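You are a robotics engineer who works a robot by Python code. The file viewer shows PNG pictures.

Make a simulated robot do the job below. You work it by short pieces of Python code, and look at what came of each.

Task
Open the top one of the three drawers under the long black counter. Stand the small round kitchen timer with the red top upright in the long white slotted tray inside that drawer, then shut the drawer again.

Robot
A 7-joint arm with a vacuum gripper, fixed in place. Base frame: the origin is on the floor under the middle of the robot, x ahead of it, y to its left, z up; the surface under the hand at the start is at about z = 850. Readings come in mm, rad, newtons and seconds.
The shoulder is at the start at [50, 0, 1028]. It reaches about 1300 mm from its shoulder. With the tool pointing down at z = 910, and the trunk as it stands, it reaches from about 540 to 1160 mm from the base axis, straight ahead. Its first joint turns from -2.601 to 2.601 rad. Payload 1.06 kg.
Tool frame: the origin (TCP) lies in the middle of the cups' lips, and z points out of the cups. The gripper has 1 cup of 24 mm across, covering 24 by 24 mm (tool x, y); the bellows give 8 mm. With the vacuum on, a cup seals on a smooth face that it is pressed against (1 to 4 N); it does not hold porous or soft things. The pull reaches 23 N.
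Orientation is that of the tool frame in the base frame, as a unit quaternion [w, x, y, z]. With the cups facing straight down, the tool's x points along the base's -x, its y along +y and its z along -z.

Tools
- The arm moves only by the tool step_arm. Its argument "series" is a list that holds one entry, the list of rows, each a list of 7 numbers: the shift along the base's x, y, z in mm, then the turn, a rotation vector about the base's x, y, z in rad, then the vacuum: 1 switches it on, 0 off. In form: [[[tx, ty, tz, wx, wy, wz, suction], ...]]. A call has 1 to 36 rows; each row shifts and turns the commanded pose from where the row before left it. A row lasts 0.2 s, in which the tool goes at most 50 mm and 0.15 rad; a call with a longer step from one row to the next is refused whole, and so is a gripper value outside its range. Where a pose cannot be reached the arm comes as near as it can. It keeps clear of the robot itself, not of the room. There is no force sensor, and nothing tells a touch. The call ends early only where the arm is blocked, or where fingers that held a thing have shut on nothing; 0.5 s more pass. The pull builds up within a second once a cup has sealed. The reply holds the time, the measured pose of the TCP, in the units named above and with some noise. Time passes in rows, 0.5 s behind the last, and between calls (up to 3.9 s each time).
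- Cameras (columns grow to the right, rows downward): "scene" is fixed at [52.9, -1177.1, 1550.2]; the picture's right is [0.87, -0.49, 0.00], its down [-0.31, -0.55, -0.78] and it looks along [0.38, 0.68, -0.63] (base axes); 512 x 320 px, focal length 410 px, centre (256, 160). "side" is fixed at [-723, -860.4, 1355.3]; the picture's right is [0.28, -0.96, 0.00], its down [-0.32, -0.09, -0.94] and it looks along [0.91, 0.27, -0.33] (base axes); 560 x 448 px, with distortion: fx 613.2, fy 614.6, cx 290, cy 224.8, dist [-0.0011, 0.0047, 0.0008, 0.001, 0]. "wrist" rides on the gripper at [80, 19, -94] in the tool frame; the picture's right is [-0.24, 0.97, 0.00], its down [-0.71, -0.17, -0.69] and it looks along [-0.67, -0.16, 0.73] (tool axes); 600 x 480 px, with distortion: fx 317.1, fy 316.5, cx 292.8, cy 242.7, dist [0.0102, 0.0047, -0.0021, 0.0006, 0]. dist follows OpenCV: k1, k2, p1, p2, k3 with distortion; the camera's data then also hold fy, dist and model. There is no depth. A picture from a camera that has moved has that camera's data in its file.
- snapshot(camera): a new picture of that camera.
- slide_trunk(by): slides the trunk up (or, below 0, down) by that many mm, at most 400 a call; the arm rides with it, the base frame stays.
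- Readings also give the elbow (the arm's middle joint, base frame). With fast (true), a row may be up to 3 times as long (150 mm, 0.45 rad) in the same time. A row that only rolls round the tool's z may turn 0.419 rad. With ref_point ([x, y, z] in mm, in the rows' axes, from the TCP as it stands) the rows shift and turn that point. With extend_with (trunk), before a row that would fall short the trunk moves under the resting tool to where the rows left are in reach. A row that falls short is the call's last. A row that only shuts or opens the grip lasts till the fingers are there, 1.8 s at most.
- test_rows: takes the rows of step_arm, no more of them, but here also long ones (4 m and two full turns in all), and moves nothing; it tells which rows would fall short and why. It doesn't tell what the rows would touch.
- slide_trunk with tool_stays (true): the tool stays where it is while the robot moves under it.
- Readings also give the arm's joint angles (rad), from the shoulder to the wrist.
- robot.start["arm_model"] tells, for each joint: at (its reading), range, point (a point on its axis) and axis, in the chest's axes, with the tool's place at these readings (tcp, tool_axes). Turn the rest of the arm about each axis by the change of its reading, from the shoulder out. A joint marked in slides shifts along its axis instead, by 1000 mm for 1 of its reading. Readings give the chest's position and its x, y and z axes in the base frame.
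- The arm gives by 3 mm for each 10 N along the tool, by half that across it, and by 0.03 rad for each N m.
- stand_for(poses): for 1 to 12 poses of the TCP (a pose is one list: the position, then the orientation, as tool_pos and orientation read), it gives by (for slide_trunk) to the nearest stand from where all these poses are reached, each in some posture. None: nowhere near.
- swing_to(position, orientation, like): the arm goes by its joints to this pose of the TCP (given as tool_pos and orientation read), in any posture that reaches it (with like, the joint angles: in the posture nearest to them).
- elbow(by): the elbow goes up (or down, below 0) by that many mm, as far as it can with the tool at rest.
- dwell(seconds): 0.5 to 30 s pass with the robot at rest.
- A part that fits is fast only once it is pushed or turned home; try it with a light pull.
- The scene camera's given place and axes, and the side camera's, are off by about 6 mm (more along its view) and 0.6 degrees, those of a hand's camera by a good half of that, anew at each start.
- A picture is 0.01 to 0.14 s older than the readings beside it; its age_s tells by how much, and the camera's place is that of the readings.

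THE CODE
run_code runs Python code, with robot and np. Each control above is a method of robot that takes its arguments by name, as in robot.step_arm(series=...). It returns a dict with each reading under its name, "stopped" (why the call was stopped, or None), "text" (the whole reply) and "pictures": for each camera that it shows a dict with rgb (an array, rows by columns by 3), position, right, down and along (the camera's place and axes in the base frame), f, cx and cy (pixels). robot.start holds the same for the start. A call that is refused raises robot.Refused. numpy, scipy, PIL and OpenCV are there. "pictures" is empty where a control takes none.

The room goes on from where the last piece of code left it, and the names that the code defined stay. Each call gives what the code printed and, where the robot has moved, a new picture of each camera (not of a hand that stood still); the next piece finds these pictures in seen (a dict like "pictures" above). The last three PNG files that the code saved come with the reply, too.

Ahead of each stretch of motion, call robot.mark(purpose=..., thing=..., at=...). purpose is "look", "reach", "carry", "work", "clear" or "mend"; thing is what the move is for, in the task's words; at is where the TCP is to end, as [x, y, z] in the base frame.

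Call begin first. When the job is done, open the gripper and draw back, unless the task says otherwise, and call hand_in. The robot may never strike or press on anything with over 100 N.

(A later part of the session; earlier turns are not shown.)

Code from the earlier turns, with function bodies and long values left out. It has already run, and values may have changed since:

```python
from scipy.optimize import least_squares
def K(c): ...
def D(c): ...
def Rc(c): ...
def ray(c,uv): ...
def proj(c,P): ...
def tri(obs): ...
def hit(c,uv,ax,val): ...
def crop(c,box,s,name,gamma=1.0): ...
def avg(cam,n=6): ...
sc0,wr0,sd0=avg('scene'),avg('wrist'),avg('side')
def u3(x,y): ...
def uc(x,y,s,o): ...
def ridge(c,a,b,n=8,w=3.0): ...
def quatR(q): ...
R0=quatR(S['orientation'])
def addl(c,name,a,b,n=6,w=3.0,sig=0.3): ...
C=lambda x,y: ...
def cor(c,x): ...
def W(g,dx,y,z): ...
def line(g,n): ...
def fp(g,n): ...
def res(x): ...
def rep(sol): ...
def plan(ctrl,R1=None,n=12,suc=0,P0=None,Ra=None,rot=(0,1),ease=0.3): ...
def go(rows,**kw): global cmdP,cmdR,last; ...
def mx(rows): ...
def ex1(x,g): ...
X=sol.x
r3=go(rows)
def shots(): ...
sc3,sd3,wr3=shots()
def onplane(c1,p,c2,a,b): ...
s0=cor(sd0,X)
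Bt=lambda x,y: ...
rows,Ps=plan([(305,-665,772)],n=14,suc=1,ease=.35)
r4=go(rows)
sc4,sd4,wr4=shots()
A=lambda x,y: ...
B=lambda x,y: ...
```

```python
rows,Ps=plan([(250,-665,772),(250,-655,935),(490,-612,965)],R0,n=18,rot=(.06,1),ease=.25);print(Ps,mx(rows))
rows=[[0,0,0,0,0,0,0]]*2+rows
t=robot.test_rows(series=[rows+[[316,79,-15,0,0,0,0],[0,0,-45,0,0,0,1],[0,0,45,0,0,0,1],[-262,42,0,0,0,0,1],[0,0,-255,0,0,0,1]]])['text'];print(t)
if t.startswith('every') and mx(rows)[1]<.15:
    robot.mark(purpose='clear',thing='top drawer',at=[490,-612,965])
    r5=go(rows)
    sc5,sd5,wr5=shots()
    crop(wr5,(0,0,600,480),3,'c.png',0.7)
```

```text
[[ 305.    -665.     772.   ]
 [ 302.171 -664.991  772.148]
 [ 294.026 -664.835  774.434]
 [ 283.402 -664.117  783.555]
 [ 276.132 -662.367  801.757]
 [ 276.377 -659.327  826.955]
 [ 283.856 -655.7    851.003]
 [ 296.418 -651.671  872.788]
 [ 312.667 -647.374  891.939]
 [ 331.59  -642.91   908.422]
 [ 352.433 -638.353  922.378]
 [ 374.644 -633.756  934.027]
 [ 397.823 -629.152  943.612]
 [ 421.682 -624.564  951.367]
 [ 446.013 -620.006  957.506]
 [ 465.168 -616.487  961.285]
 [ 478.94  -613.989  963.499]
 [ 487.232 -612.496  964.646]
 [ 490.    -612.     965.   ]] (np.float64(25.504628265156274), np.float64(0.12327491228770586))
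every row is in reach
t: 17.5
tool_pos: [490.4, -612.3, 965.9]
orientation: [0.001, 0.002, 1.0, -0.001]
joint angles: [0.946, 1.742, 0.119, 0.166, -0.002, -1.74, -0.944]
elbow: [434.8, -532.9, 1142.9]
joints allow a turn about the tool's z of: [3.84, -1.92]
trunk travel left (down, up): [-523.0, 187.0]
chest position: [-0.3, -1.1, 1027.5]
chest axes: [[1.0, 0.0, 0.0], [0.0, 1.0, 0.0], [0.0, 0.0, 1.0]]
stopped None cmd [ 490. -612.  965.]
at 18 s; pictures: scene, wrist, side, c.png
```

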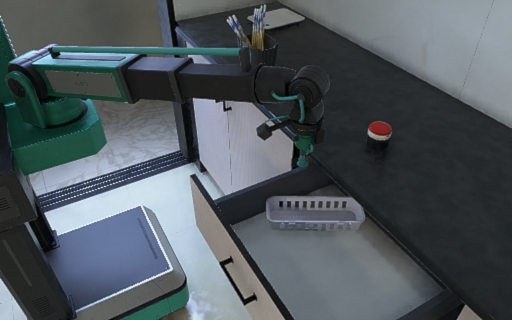

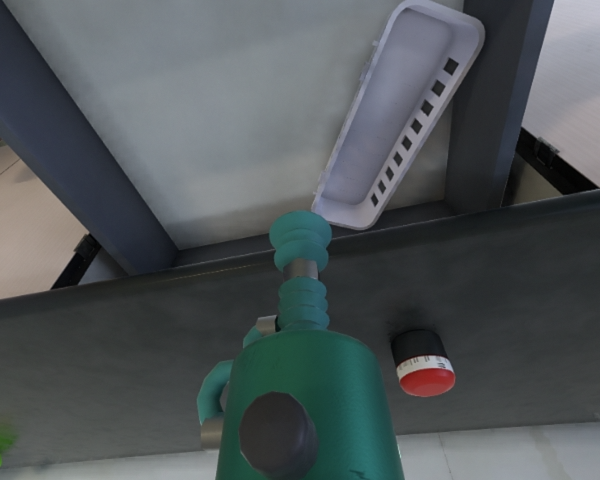

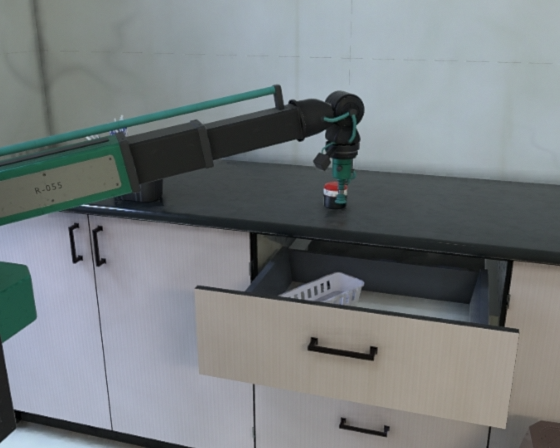

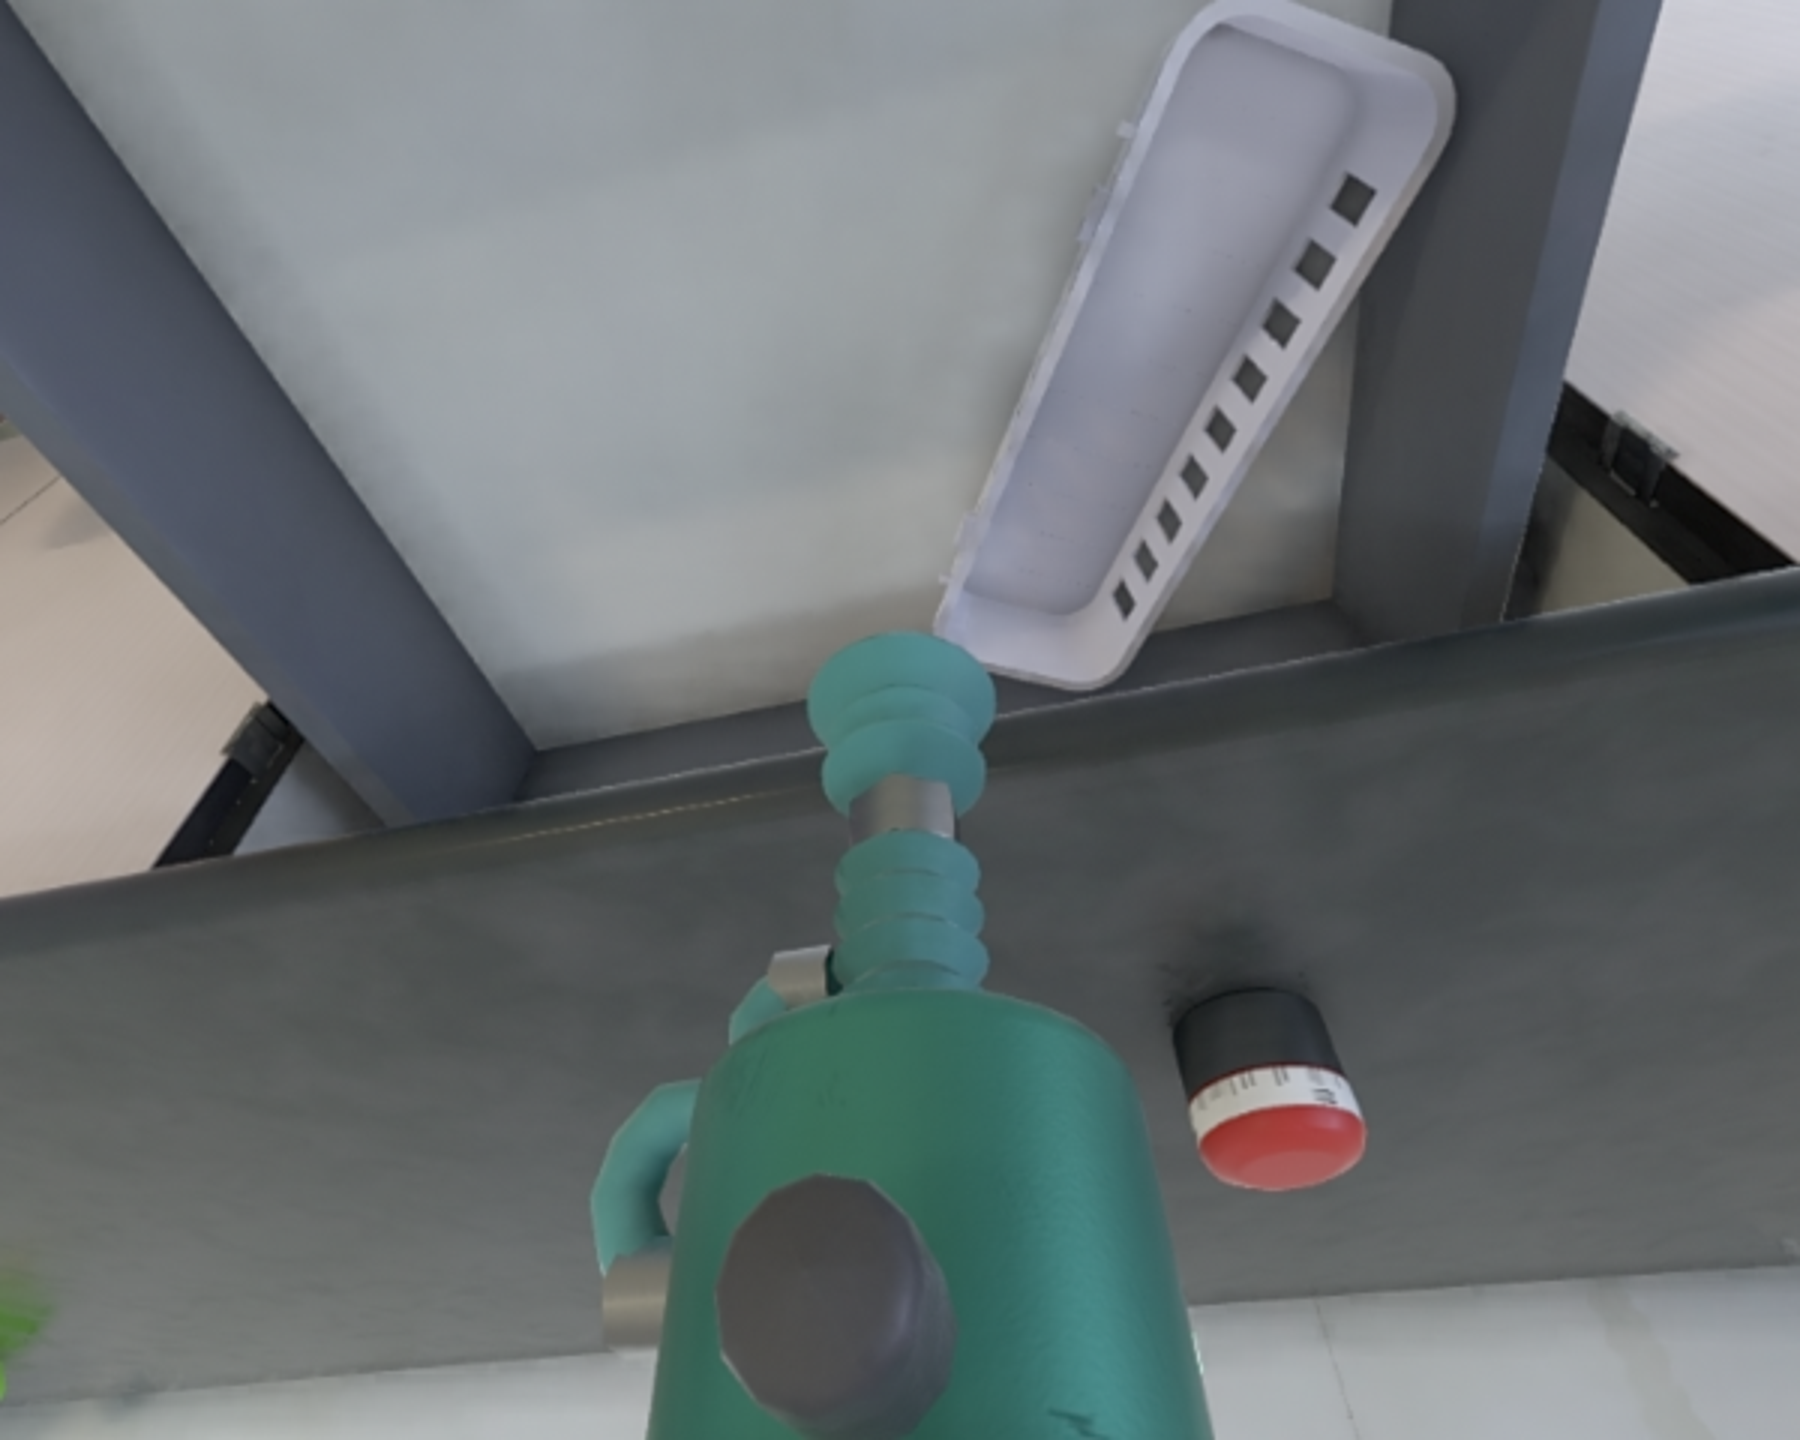

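```python
A=lambda x,y:uc(x,y,7,(200,150));B=lambda x,y:uc(x,y,6,(210,220))
sl_sc=[(568,377),(623,377),(679,378),(734,378),(790,379),(845,380),(899,380),(955,381),(1010,382)]
sl_wr=[(1353,199),(1315,264),(1281,324),(1249,378),(1220,429),(1193,476),(1168,520),(1145,561),(1124,599)]
sl=[]
for a,b in zip(sl_sc,sl_wr):
    p=tri([(sc5,A(*a)),(wr5,u3(*b))]);print(p);sl.append(p[0])
print('floor corners',tri([(sd5,B(497,367)),(wr5,u3(1333,597))]),tri([(sd5,B(1556,500)),(wr5,u3(538,750))]))
print('timer',tri([(cor(wr0,X),uc(337,535,9,(215,190))),(wr5,u3(1282,1168))]))
print('timer mark',tri([(cor(wr0,X),uc(405,315,9,(215,190))),(wr5,u3(1325,1096))]))
for p in [(540,321),(1030,326)]: print('far',onplane(sc5,A(*p),wr5,u3(1440,152),u3(1130,661)))
for p in [(540,495),(1060,502)]: print('near',onplane(sc5,A(*p),wr5,u3(1160,88),u3(950,595)))
print('floor edge',onplane(sc5,A(800,424),wr5,u3(1340,140),u3(1095,590)))
print('counter',hit(wr5,u3(1200,678),2,822))
crop(wr5,(375,315,475,410),12,'a.png',0.7);crop(wr5,(295,0,500,240),6,'c.png',1.0)
```

```text
(array([ 550.864, -447.211,  665.323]), [array([ 0., -0.]), array([ 0. , -0.1])])
(array([ 570.666, -459.767,  666.426]), [array([-0.,  0.]), array([-0.,  0.])])
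(array([ 591.75 , -471.229,  665.259]), [array([-0.1,  0. ]), array([-0. ,  0.2])])
(array([ 611.437, -483.642,  666.124]), [array([-0.1,  0.1]), array([-0. ,  0.4])])
(array([ 632.571, -495.23 ,  665.008]), [array([-0.2,  0.1]), array([-0. ,  0.5])])
(array([ 653.103, -507.094,  664.552]), [array([-0.1,  0.1]), array([0. , 0.4])])
(array([ 672.812, -519.234,  665.474]), [array([-0.1,  0.1]), array([0. , 0.3])])
(array([ 694.058, -530.876,  664.448]), [array([-0.1,  0.1]), array([0. , 0.3])])
(array([ 715.006, -542.372,  663.58 ]), [array([-0.1,  0.1]), array([0. , 0.2])])
floor corners (array([ 758.846, -431.239,  640.843]), [array([-0., -0.]), array([-0.1,  0. ])]) (array([ 756.538, -897.924,  642.745]), [array([-0.1,  0.1]), array([-0.1,  0.2])])
timer (array([ 807.989, -534.543,  909.54 ]), [array([-1.2,  1.5]), array([ 1.1, -1.6])])
timer mark (array([ 783.528, -516.951,  895.984]), [array([-0.2,  0.2]), array([ 0.2, -0.2])])
far [ 542.35  -436.287  693.601]
far [ 722.334 -540.9    692.574]
near [ 490.542 -520.147  692.712]
near [ 669.543 -624.53   691.166]
floor edge [ 634.157 -504.144  644.999]
counter [ 630.834 -541.397  822.   ]
at 18 s; pictures: a.png, c.png
```

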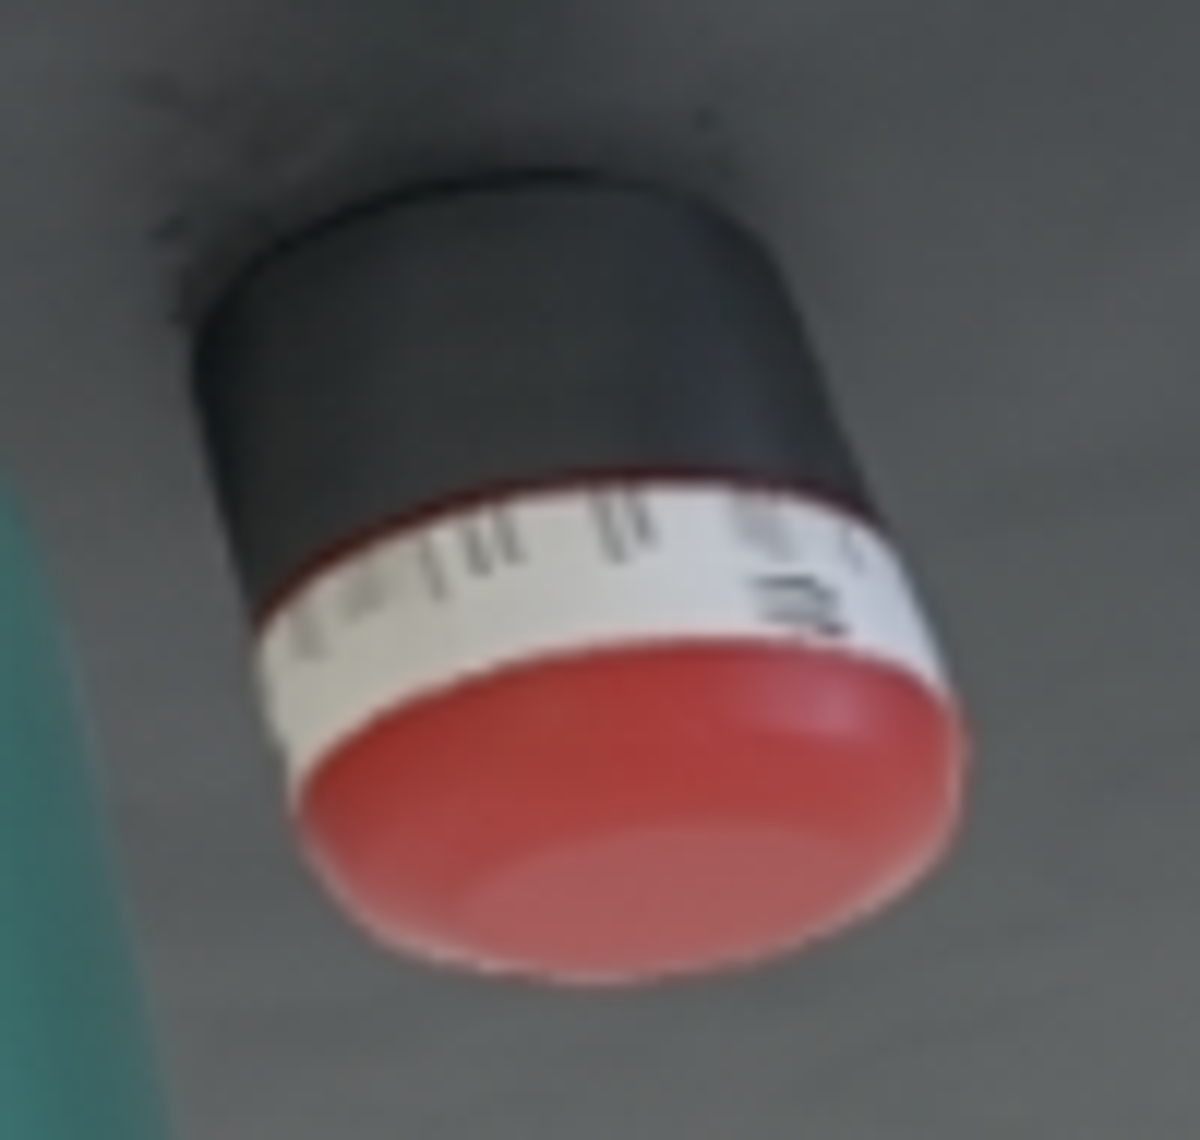

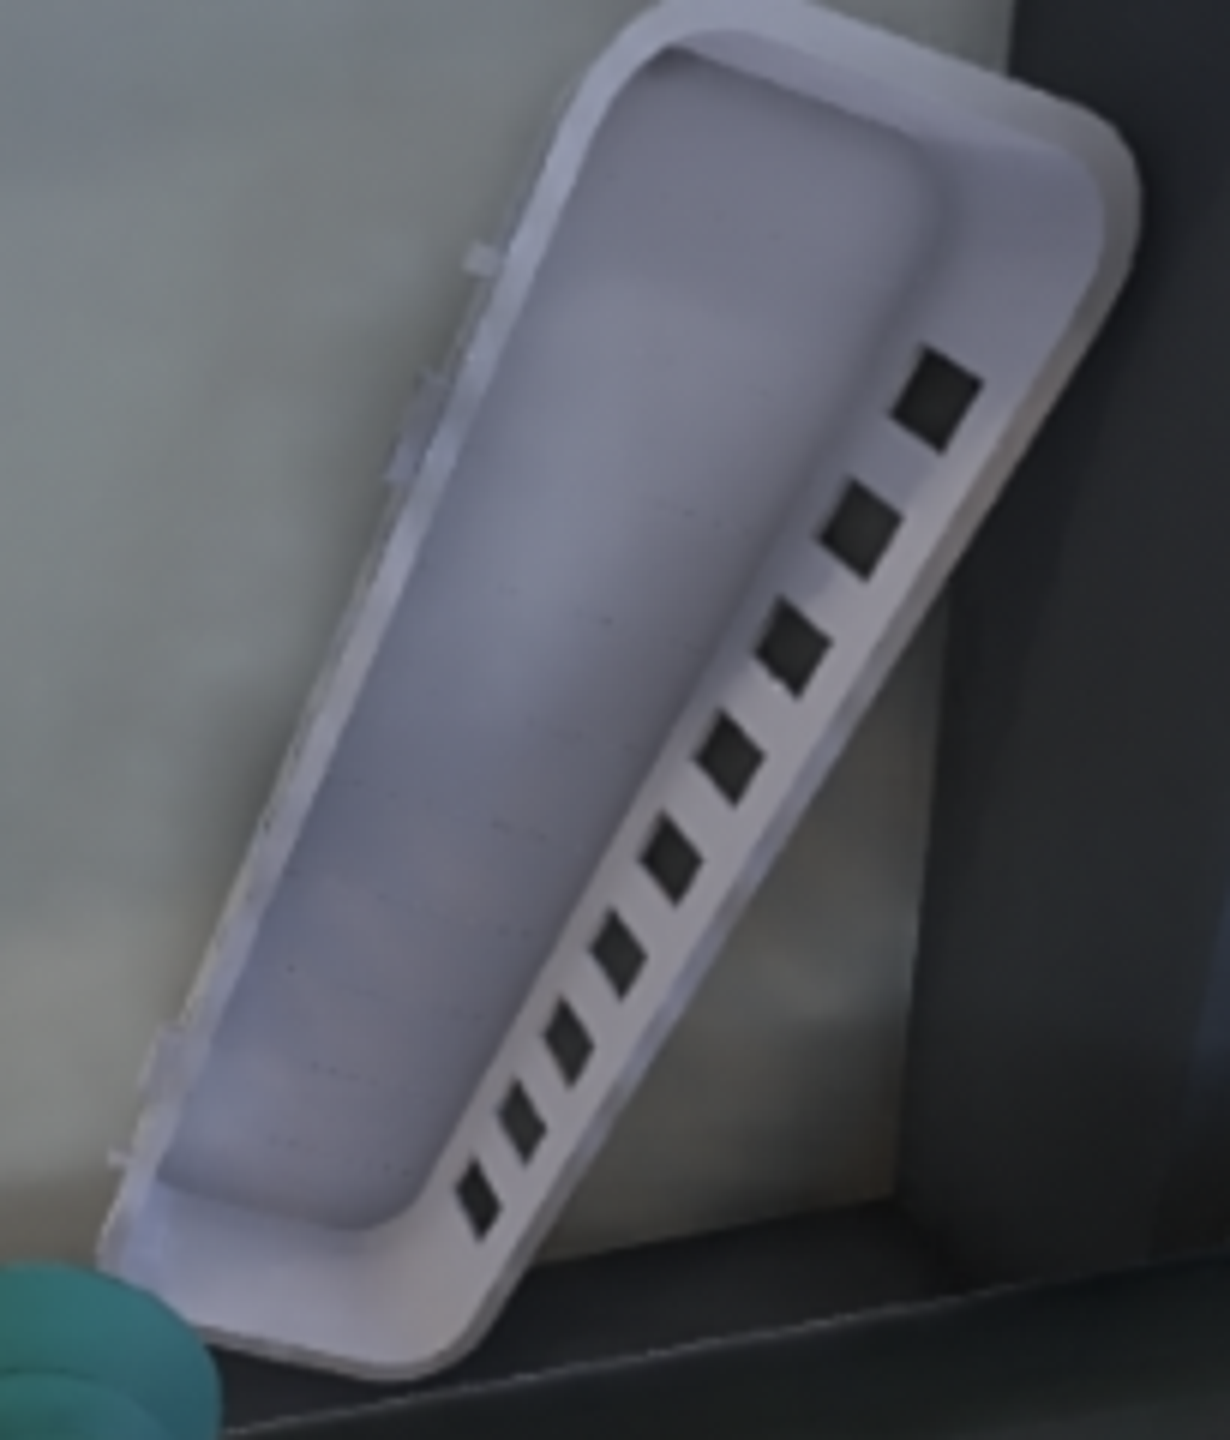

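```python
T=lambda x,y:uc(x,y,12,(375,315));T0=lambda x,y:uc(x,y,9,(215,190));Cc=lambda x,y:uc(x,y,6,(295,0))
w0=cor(wr0,X)
print(tri([(w0,T0(338,555)),(wr5,T(665,897))]))
ring=[(wr5,T(*p)) for p in [(310,790),(400,712),(550,658),(700,640),(850,657),(935,700)]]+[(w0,T0(*p)) for p in [(125,425),(200,358),(320,327),(420,339),(485,370)]]
def f(p): return [np.linalg.norm(hit(c,uv,2,p[2])[:2]-p[:2])-p[3] for c,uv in ring]
s=least_squares(f,[806,-533,898,30]);print(s.x,s.fun)
for z in (848,850,853): print(z,[np.linalg.norm(hit(wr5,T(*p),2,z)[:2]-s.x[:2]).round(1) for p in [(300,238),(450,182),(560,172),(680,190)]])
u=np.array([.8645,-.5026]);v=np.array([.5026,.8645]);c0=np.array([613,-531.5])
def uv_(P): return np.array([(P[:2]-c0)@u,(P[:2]-c0)@v])
print('rim inner',[uv_(hit(wr5,Cc(*p),2,692)) for p in [(600,130),(420,550),(200,1070),(1085,290),(800,757),(500,1280),(900,88),(290,1343)]])
print('floor',[uv_(hit(wr5,Cc(*p),2,644)) for p in [(800,92),(915,265),(700,660),(440,1150),(250,1210)]])
```

```text
(array([ 808.068, -532.969,  911.494]), [array([-0.2,  0.2]), array([ 0.2, -0.2])])
[ 808.378 -533.298  900.562   30.209] [ 0.213 -0.217  0.173  0.079 -0.512 -0.517  0.035 -0.437  0.1    0.626  0.458]
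848 [np.float64(24.1), np.float64(23.7), np.float64(24.3), np.float64(26.1)]
850 [np.float64(26.9), np.float64(27.3), np.float64(27.4), np.float64(27.9)]
853 [np.float64(31.4), np.float64(32.7), np.float64(32.3), np.float64(31.3)]
rim inner [array([-118.038,  -46.865]), array([-52.506, -47.475]), array([ 61.312, -47.927]), array([-119.854,   42.196]), array([-37.361,  41.01 ]), array([97.029, 43.318]), array([-135.448,   -4.069]), array([129.623,   1.536])]
floor [array([-129.018,   -0.932]), array([-111.641,   34.758]), array([-36.249,  34.255]), array([93.753, 34.92 ]), array([125.111,  -5.741])]
at 18 s; pictures: none, as the robot has not moved
```

```python
print('valve box',tri([(sc3,uc(277,603,6,(220,140))),(sd3,uc(808,438,6,(210,220)))]),r3['tool_pos'])
rows,Ps=plan([(720,-555,975),(808.2,-533.2,985),(808.2,-533.2,960),(808.2,-533.2,920)],n=13,ease=.25);print(Ps,mx(rows))
rows+=[[0,0,-4,0,0,0,1],[0,0,-3.5,0,0,0,1],[0,0,-3,0,0,0,1],[0,0,-2,0,0,0,1],[0,0,0,0,0,0,1]]
robot.mark(purpose='reach',thing='kitchen timer',at=[808.2,-533.2,907.5])
r6=go(rows)
sc6,sd6,wr6=shots()
crop(wr6,(150,60,450,360),4,'c.png',0.7);crop(sd6,(300,140,370,220),12,'b.png',0.7)
```

```text
valve box (array([ 376.314, -650.062,  812.743]), [array([-0.1, -0.4]), array([0.3, 0.3])]) [430.8, -664.5, 773.7]
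[[ 490.    -612.     965.   ]
 [ 495.529 -610.63   965.242]
 [ 512.115 -606.52   965.982]
 [ 539.756 -599.67   967.257]
 [ 575.688 -590.767  968.96 ]
 [ 611.621 -581.866  970.648]
 [ 647.56  -572.964  972.204]
 [ 683.512 -564.061  973.408]
 [ 719.48  -555.155  973.81 ]
 [ 755.409 -546.261  972.252]
 [ 790.336 -537.618  964.184]
 [ 806.836 -533.537  942.721]
 [ 808.183 -533.204  925.701]
 [ 808.2   -533.2    920.   ]] (np.float64(37.05769031192987), np.float64(0.0))
t: 21.2
tool_pos: [807.2, -532.8, 911.7]
orientation: [0.001, 0.002, 1.0, -0.001]
joint angles: [0.613, 1.653, 0.204, 0.246, -0.002, -1.651, -0.609]
elbow: [729.5, -472.3, 1096.4]
joints allow a turn about the tool's z of: [3.491, -2.269]
trunk travel left (down, up): [-523.0, 187.0]
chest position: [-0.7, -0.8, 1027.7]
chest axes: [[1.0, 0.0, 0.0005], [0.0, 1.0, -0.0003], [-0.0005, 0.0003, 1.0]]
stopped None cmd [ 808.2 -533.2  907.5]
at 21 s; pictures: scene, wrist, side, c.png, b.png
```

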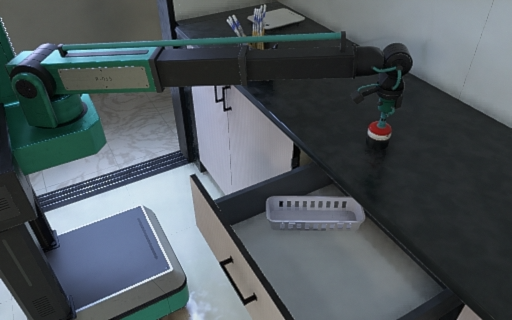

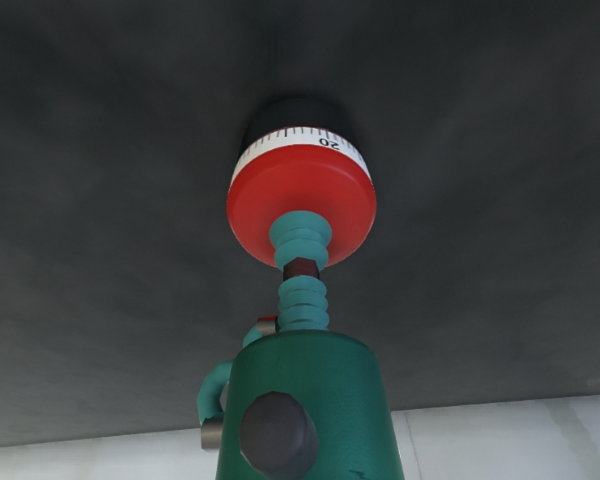

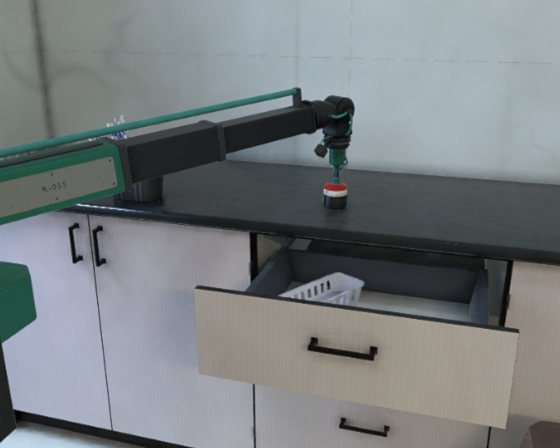

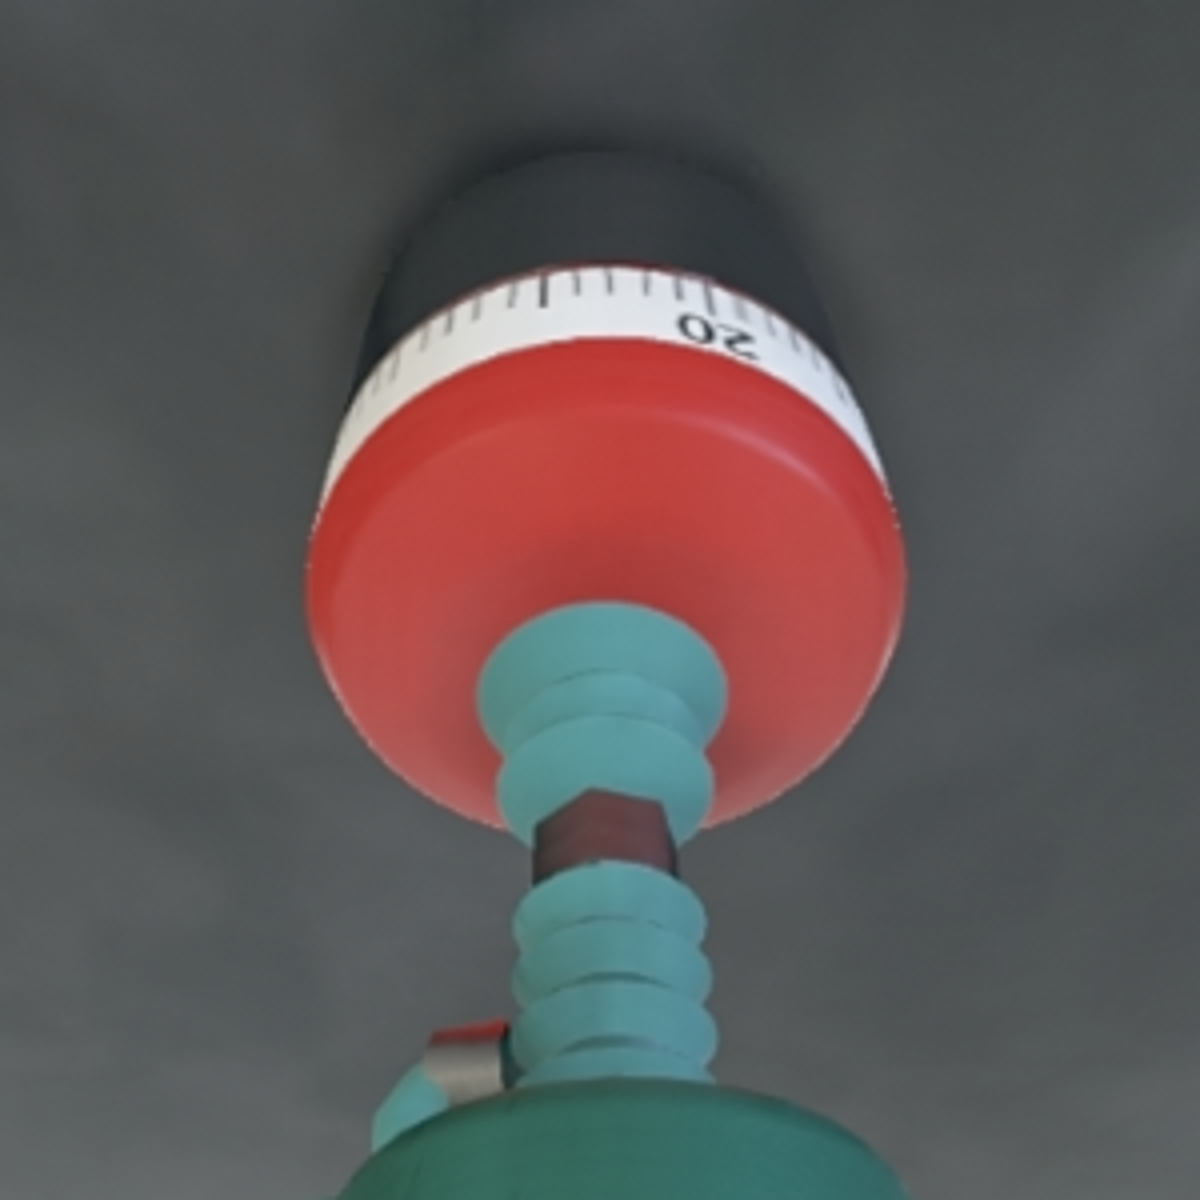

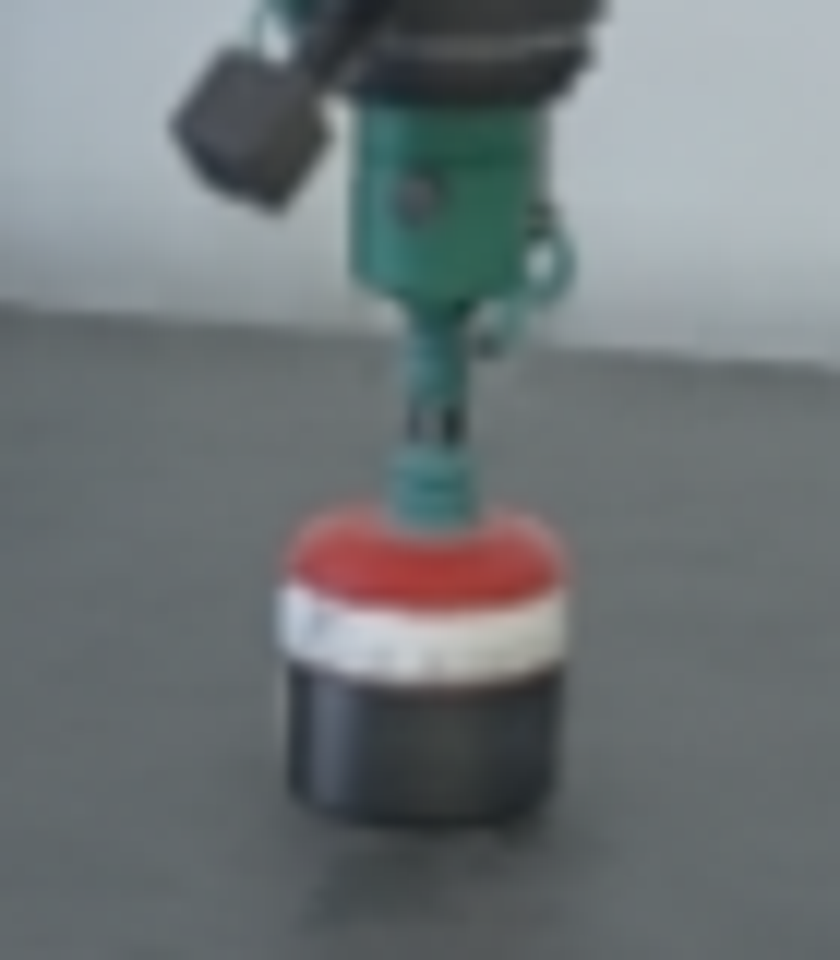

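```python
def red(c):
    a=np.asarray(c['rgb'],float);m=(a[...,0]>80)&(a[...,0]>1.8*a[...,1]);m[290:]=False;y,x=np.nonzero(m);return m.sum(),x.mean(),y.mean()
robot.mark(purpose='carry',thing='kitchen timer',at=[551,-498.5,772])
rows,Ps=plan([(808.2,-533.2,935),(798,-532,950)],n=4,suc=1,ease=.4)
r7=go(rows);a,b=red(wr6),red(robot.snapshot(camera='wrist')['pictures']['wrist']);print(a,b)
rows,Ps=plan([(775,-529,985),(620,-508,965),(540,-497,990),(548,-498,940),(551,-498.5,880),(551,-498.5,772)],n=18,suc=1,ease=.3);print(Ps,mx(rows))
ok=all((p[2]-62>870) or (p[0]<578) for p in Ps)
if abs(b[0]/a[0]-1)<.15 and abs(a[2]-b[2])<10 and ok:
    r8=go(rows)
    sc8,sd8,wr8=shots()
    crop(wr8,(100,0,500,360),4,'c.png',0.8);crop(sc8,(240,100,400,250),8,'a.png',0.7)
```

```text
t: 22.4
tool_pos: [797.5, -531.3, 951.0]
orientation: [0.0, 0.002, 1.0, 0.0]
joint angles: [0.618, 1.696, 0.202, 0.243, -0.003, -1.695, -0.614]
elbow: [718.7, -473.3, 1133.4]
joints allow a turn about the tool's z of: [3.491, -2.269]
trunk travel left (down, up): [-523.0, 187.0]
chest position: [-0.3, -1.1, 1027.5]
chest axes: [[1.0, 0.0, 0.0], [0.0, 1.0, 0.0], [0.0, 0.0, 1.0]]
stopped None cmd [ 798. -532.  950.]
(np.int64(11530), np.float64(301.1441457068517), np.float64(197.0484822202949)) (np.int64(11536), np.float64(301.0497572815534), np.float64(197.29516296809987))
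[[ 798.    -532.     950.   ]
 [ 796.091 -531.749  952.375]
 [ 788.697 -530.766  957.666]
 [ 774.476 -528.859  962.923]
 [ 753.65  -526.052  967.08 ]
 [ 726.5   -522.381  969.996]
 [ 693.769 -517.944  971.498]
 [ 661.008 -513.493  971.188]
 [ 628.365 -509.048  968.468]
 [ 596.466 -504.695  961.175]
 [ 568.981 -500.936  943.811]
 [ 554.812 -498.995  914.4  ]
 [ 550.96  -498.473  881.607]
 [ 550.498 -498.418  848.545]
 [ 550.732 -498.457  820.989]
 [ 550.912 -498.486  799.557]
 [ 550.983 -498.497  784.248]
 [ 550.999 -498.5    775.062]
 [ 551.    -498.5    772.   ]] (np.float64(33.065249808878605), np.float64(0.0))
t: 26.3
tool_pos: [550.4, -497.9, 772.6]
orientation: [0.0, 0.001, 1.0, 0.0]
joint angles: [0.782, 1.482, 0.096, 0.133, -0.003, -1.482, -0.78]
elbow: [479.6, -427.4, 973.2]
joints allow a turn about the tool's z of: [3.665, -2.094]
trunk travel left (down, up): [-523.0, 187.0]
chest position: [-0.2, -1.2, 1027.5]
chest axes: [[1.0, 0.0, -0.0001], [0.0, 1.0, 0.0001], [0.0001, -0.0001, 1.0]]
stopped None cmd [ 551.  -498.5  772. ]
at 26 s; pictures: scene, wrist, side, c.png, a.png
```

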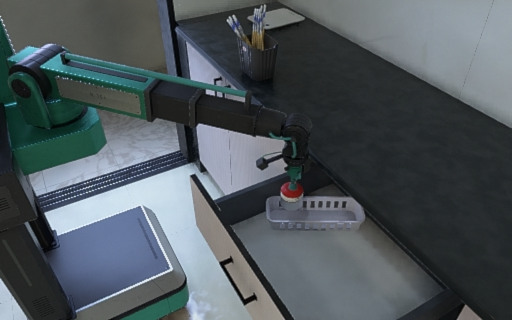

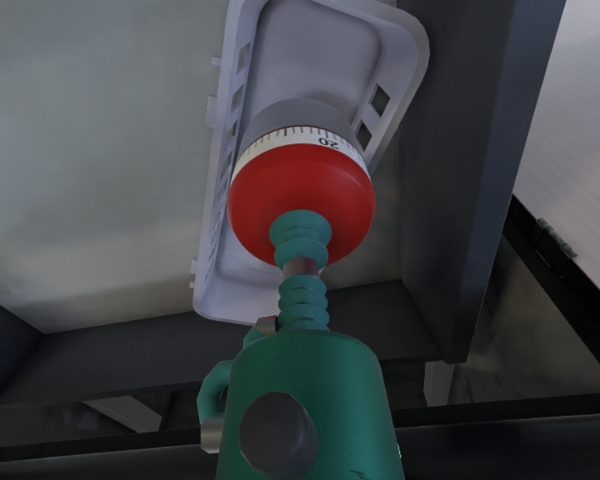

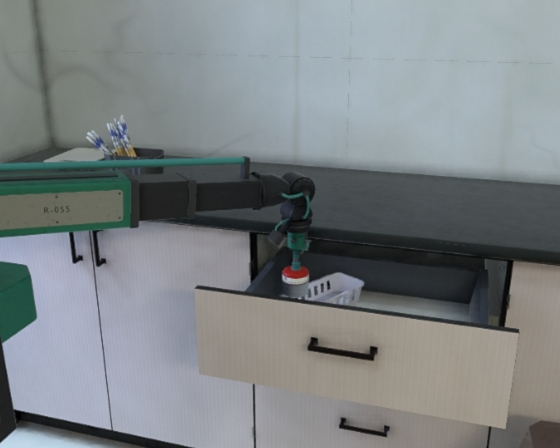

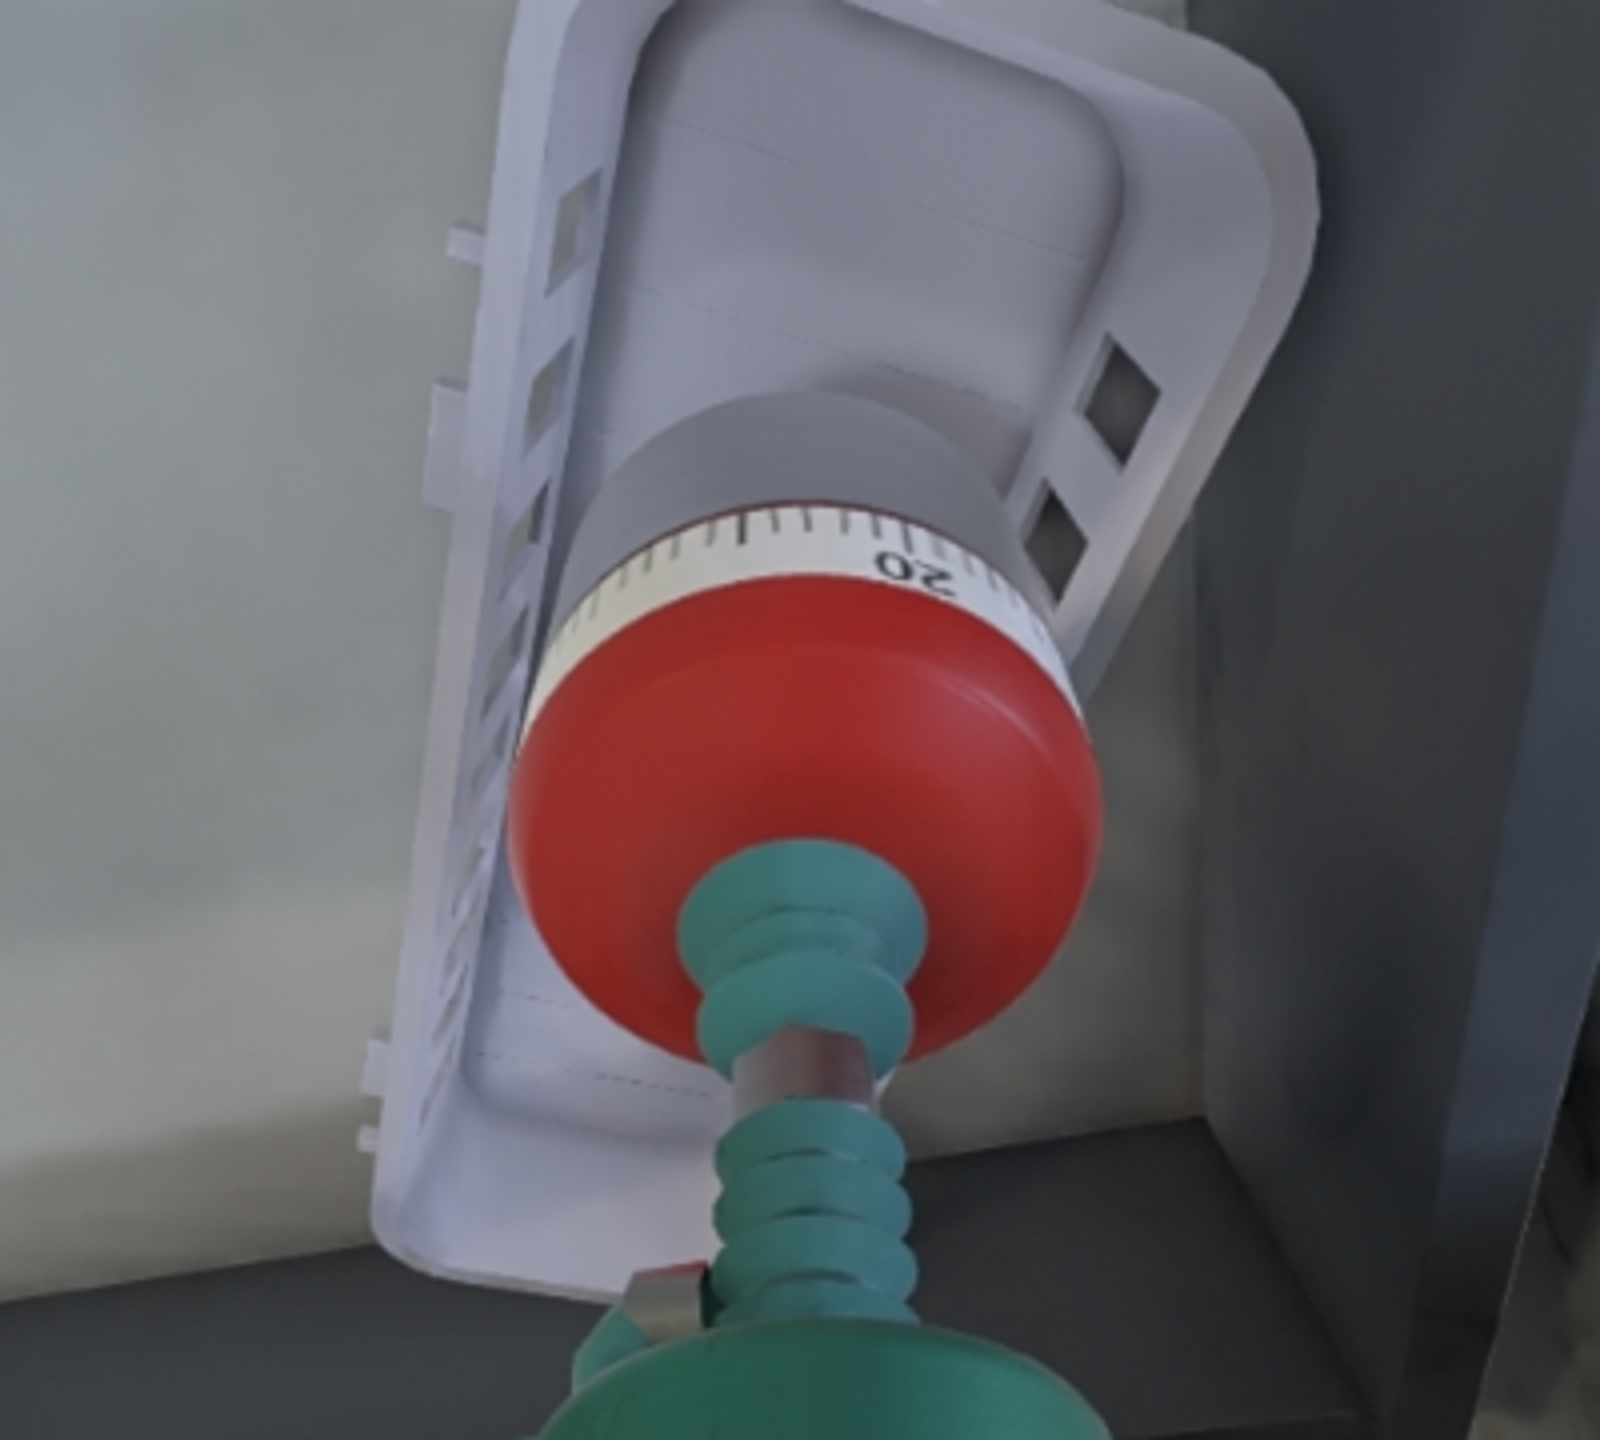

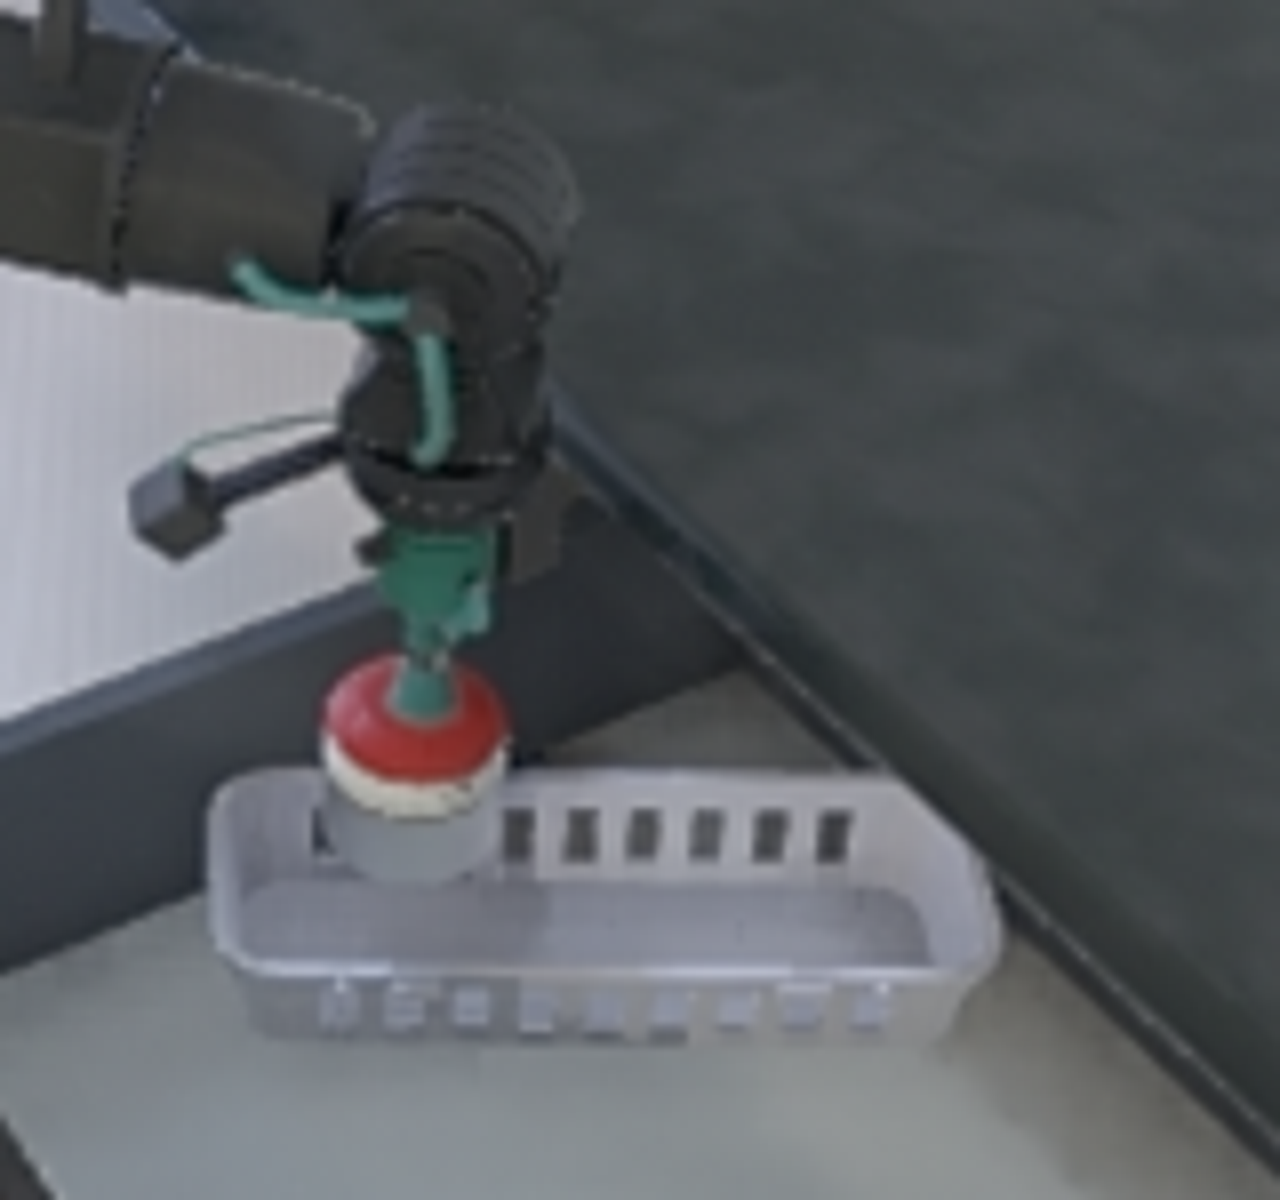

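```python
E=lambda x,y:uc(x,y,4,(100,0))
print('floor',[uv_(hit(wr8,E(*p),2,644)) for p in [(620,130),(570,440),(1100,275),(1020,470)]])
print('rim',[uv_(hit(wr8,E(*p),2,692)) for p in [(545,120),(492,500),(1245,310),(1090,625)]])
print('slots',tri([(wr8,E(1117,400)),(wr5,u3(1353,199)),(sc5,A(568,377))]))
ring=[E(*p) for p in [(530,735),(620,635),(810,573),(980,620),(1075,720)]]
zr=r8['tool_pos'][2]-11.1
s=least_squares(lambda p:[np.linalg.norm(hit(wr8,q,2,zr)[:2]-p[:2])-p[2] for q in ring],[551,-498,30]);print(s.x,uv_(s.x),s.fun)
```

```text
floor [array([-106.528,  -38.974]), array([-60.286, -38.521]), array([-108.398,   37.703]), array([-76.69 ,  37.993])]
rim [array([-114.256,  -45.24 ]), array([-68.337, -45.459]), array([-118.471,   42.737]), array([-73.774,  43.061])]
slots (array([ 550.802, -446.706,  664.513]), [array([-0.2,  1.5]), array([ 0.3, -0.5]), array([-0.1,  0.1])])
[ 548.43  -497.512   29.695] [-72.903  -3.07 ] [ 0.117 -0.249  0.188 -0.028 -0.029]
at 26 s; pictures: none, as the robot has not moved
```

```python
robot.mark(purpose='carry',thing='kitchen timer',at=[552,-497.3,702.5])
rows=[[.5,.6,-7,0,0,0,1],[.5,.6,-13,0,0,0,1]]+[[0,0,-d,0,0,0,1] for d in (15,13,9,5,3.5,2.5,1.5)]
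r9=go(rows)
sc9,sd9,wr9=shots();print(red(wr9))
crop(wr9,(100,0,550,400),3,'c.png',0.8);crop(sc9,(240,120,400,250),8,'a.png',0.7)
```

```text
t: 28.6
tool_pos: [551.8, -497.3, 702.4]
orientation: [0.0, 0.001, 1.0, -0.001]
joint angles: [0.778, 1.386, 0.101, 0.136, -0.003, -1.384, -0.775]
elbow: [484.8, -429.4, 916.7]
joints allow a turn about the tool's z of: [3.665, -2.094]
trunk travel left (down, up): [-523.0, 187.0]
chest position: [-0.3, -1.1, 1027.5]
chest axes: [[1.0, 0.0, 0.0], [0.0, 1.0, 0.0], [0.0, 0.0, 1.0]]
stopped None cmd [ 552.  -497.3  702.5]
(np.int64(10147), np.float64(295.6994185473539), np.float64(192.2902335665714))
at 29 s; pictures: scene, wrist, side, c.png, a.png
```

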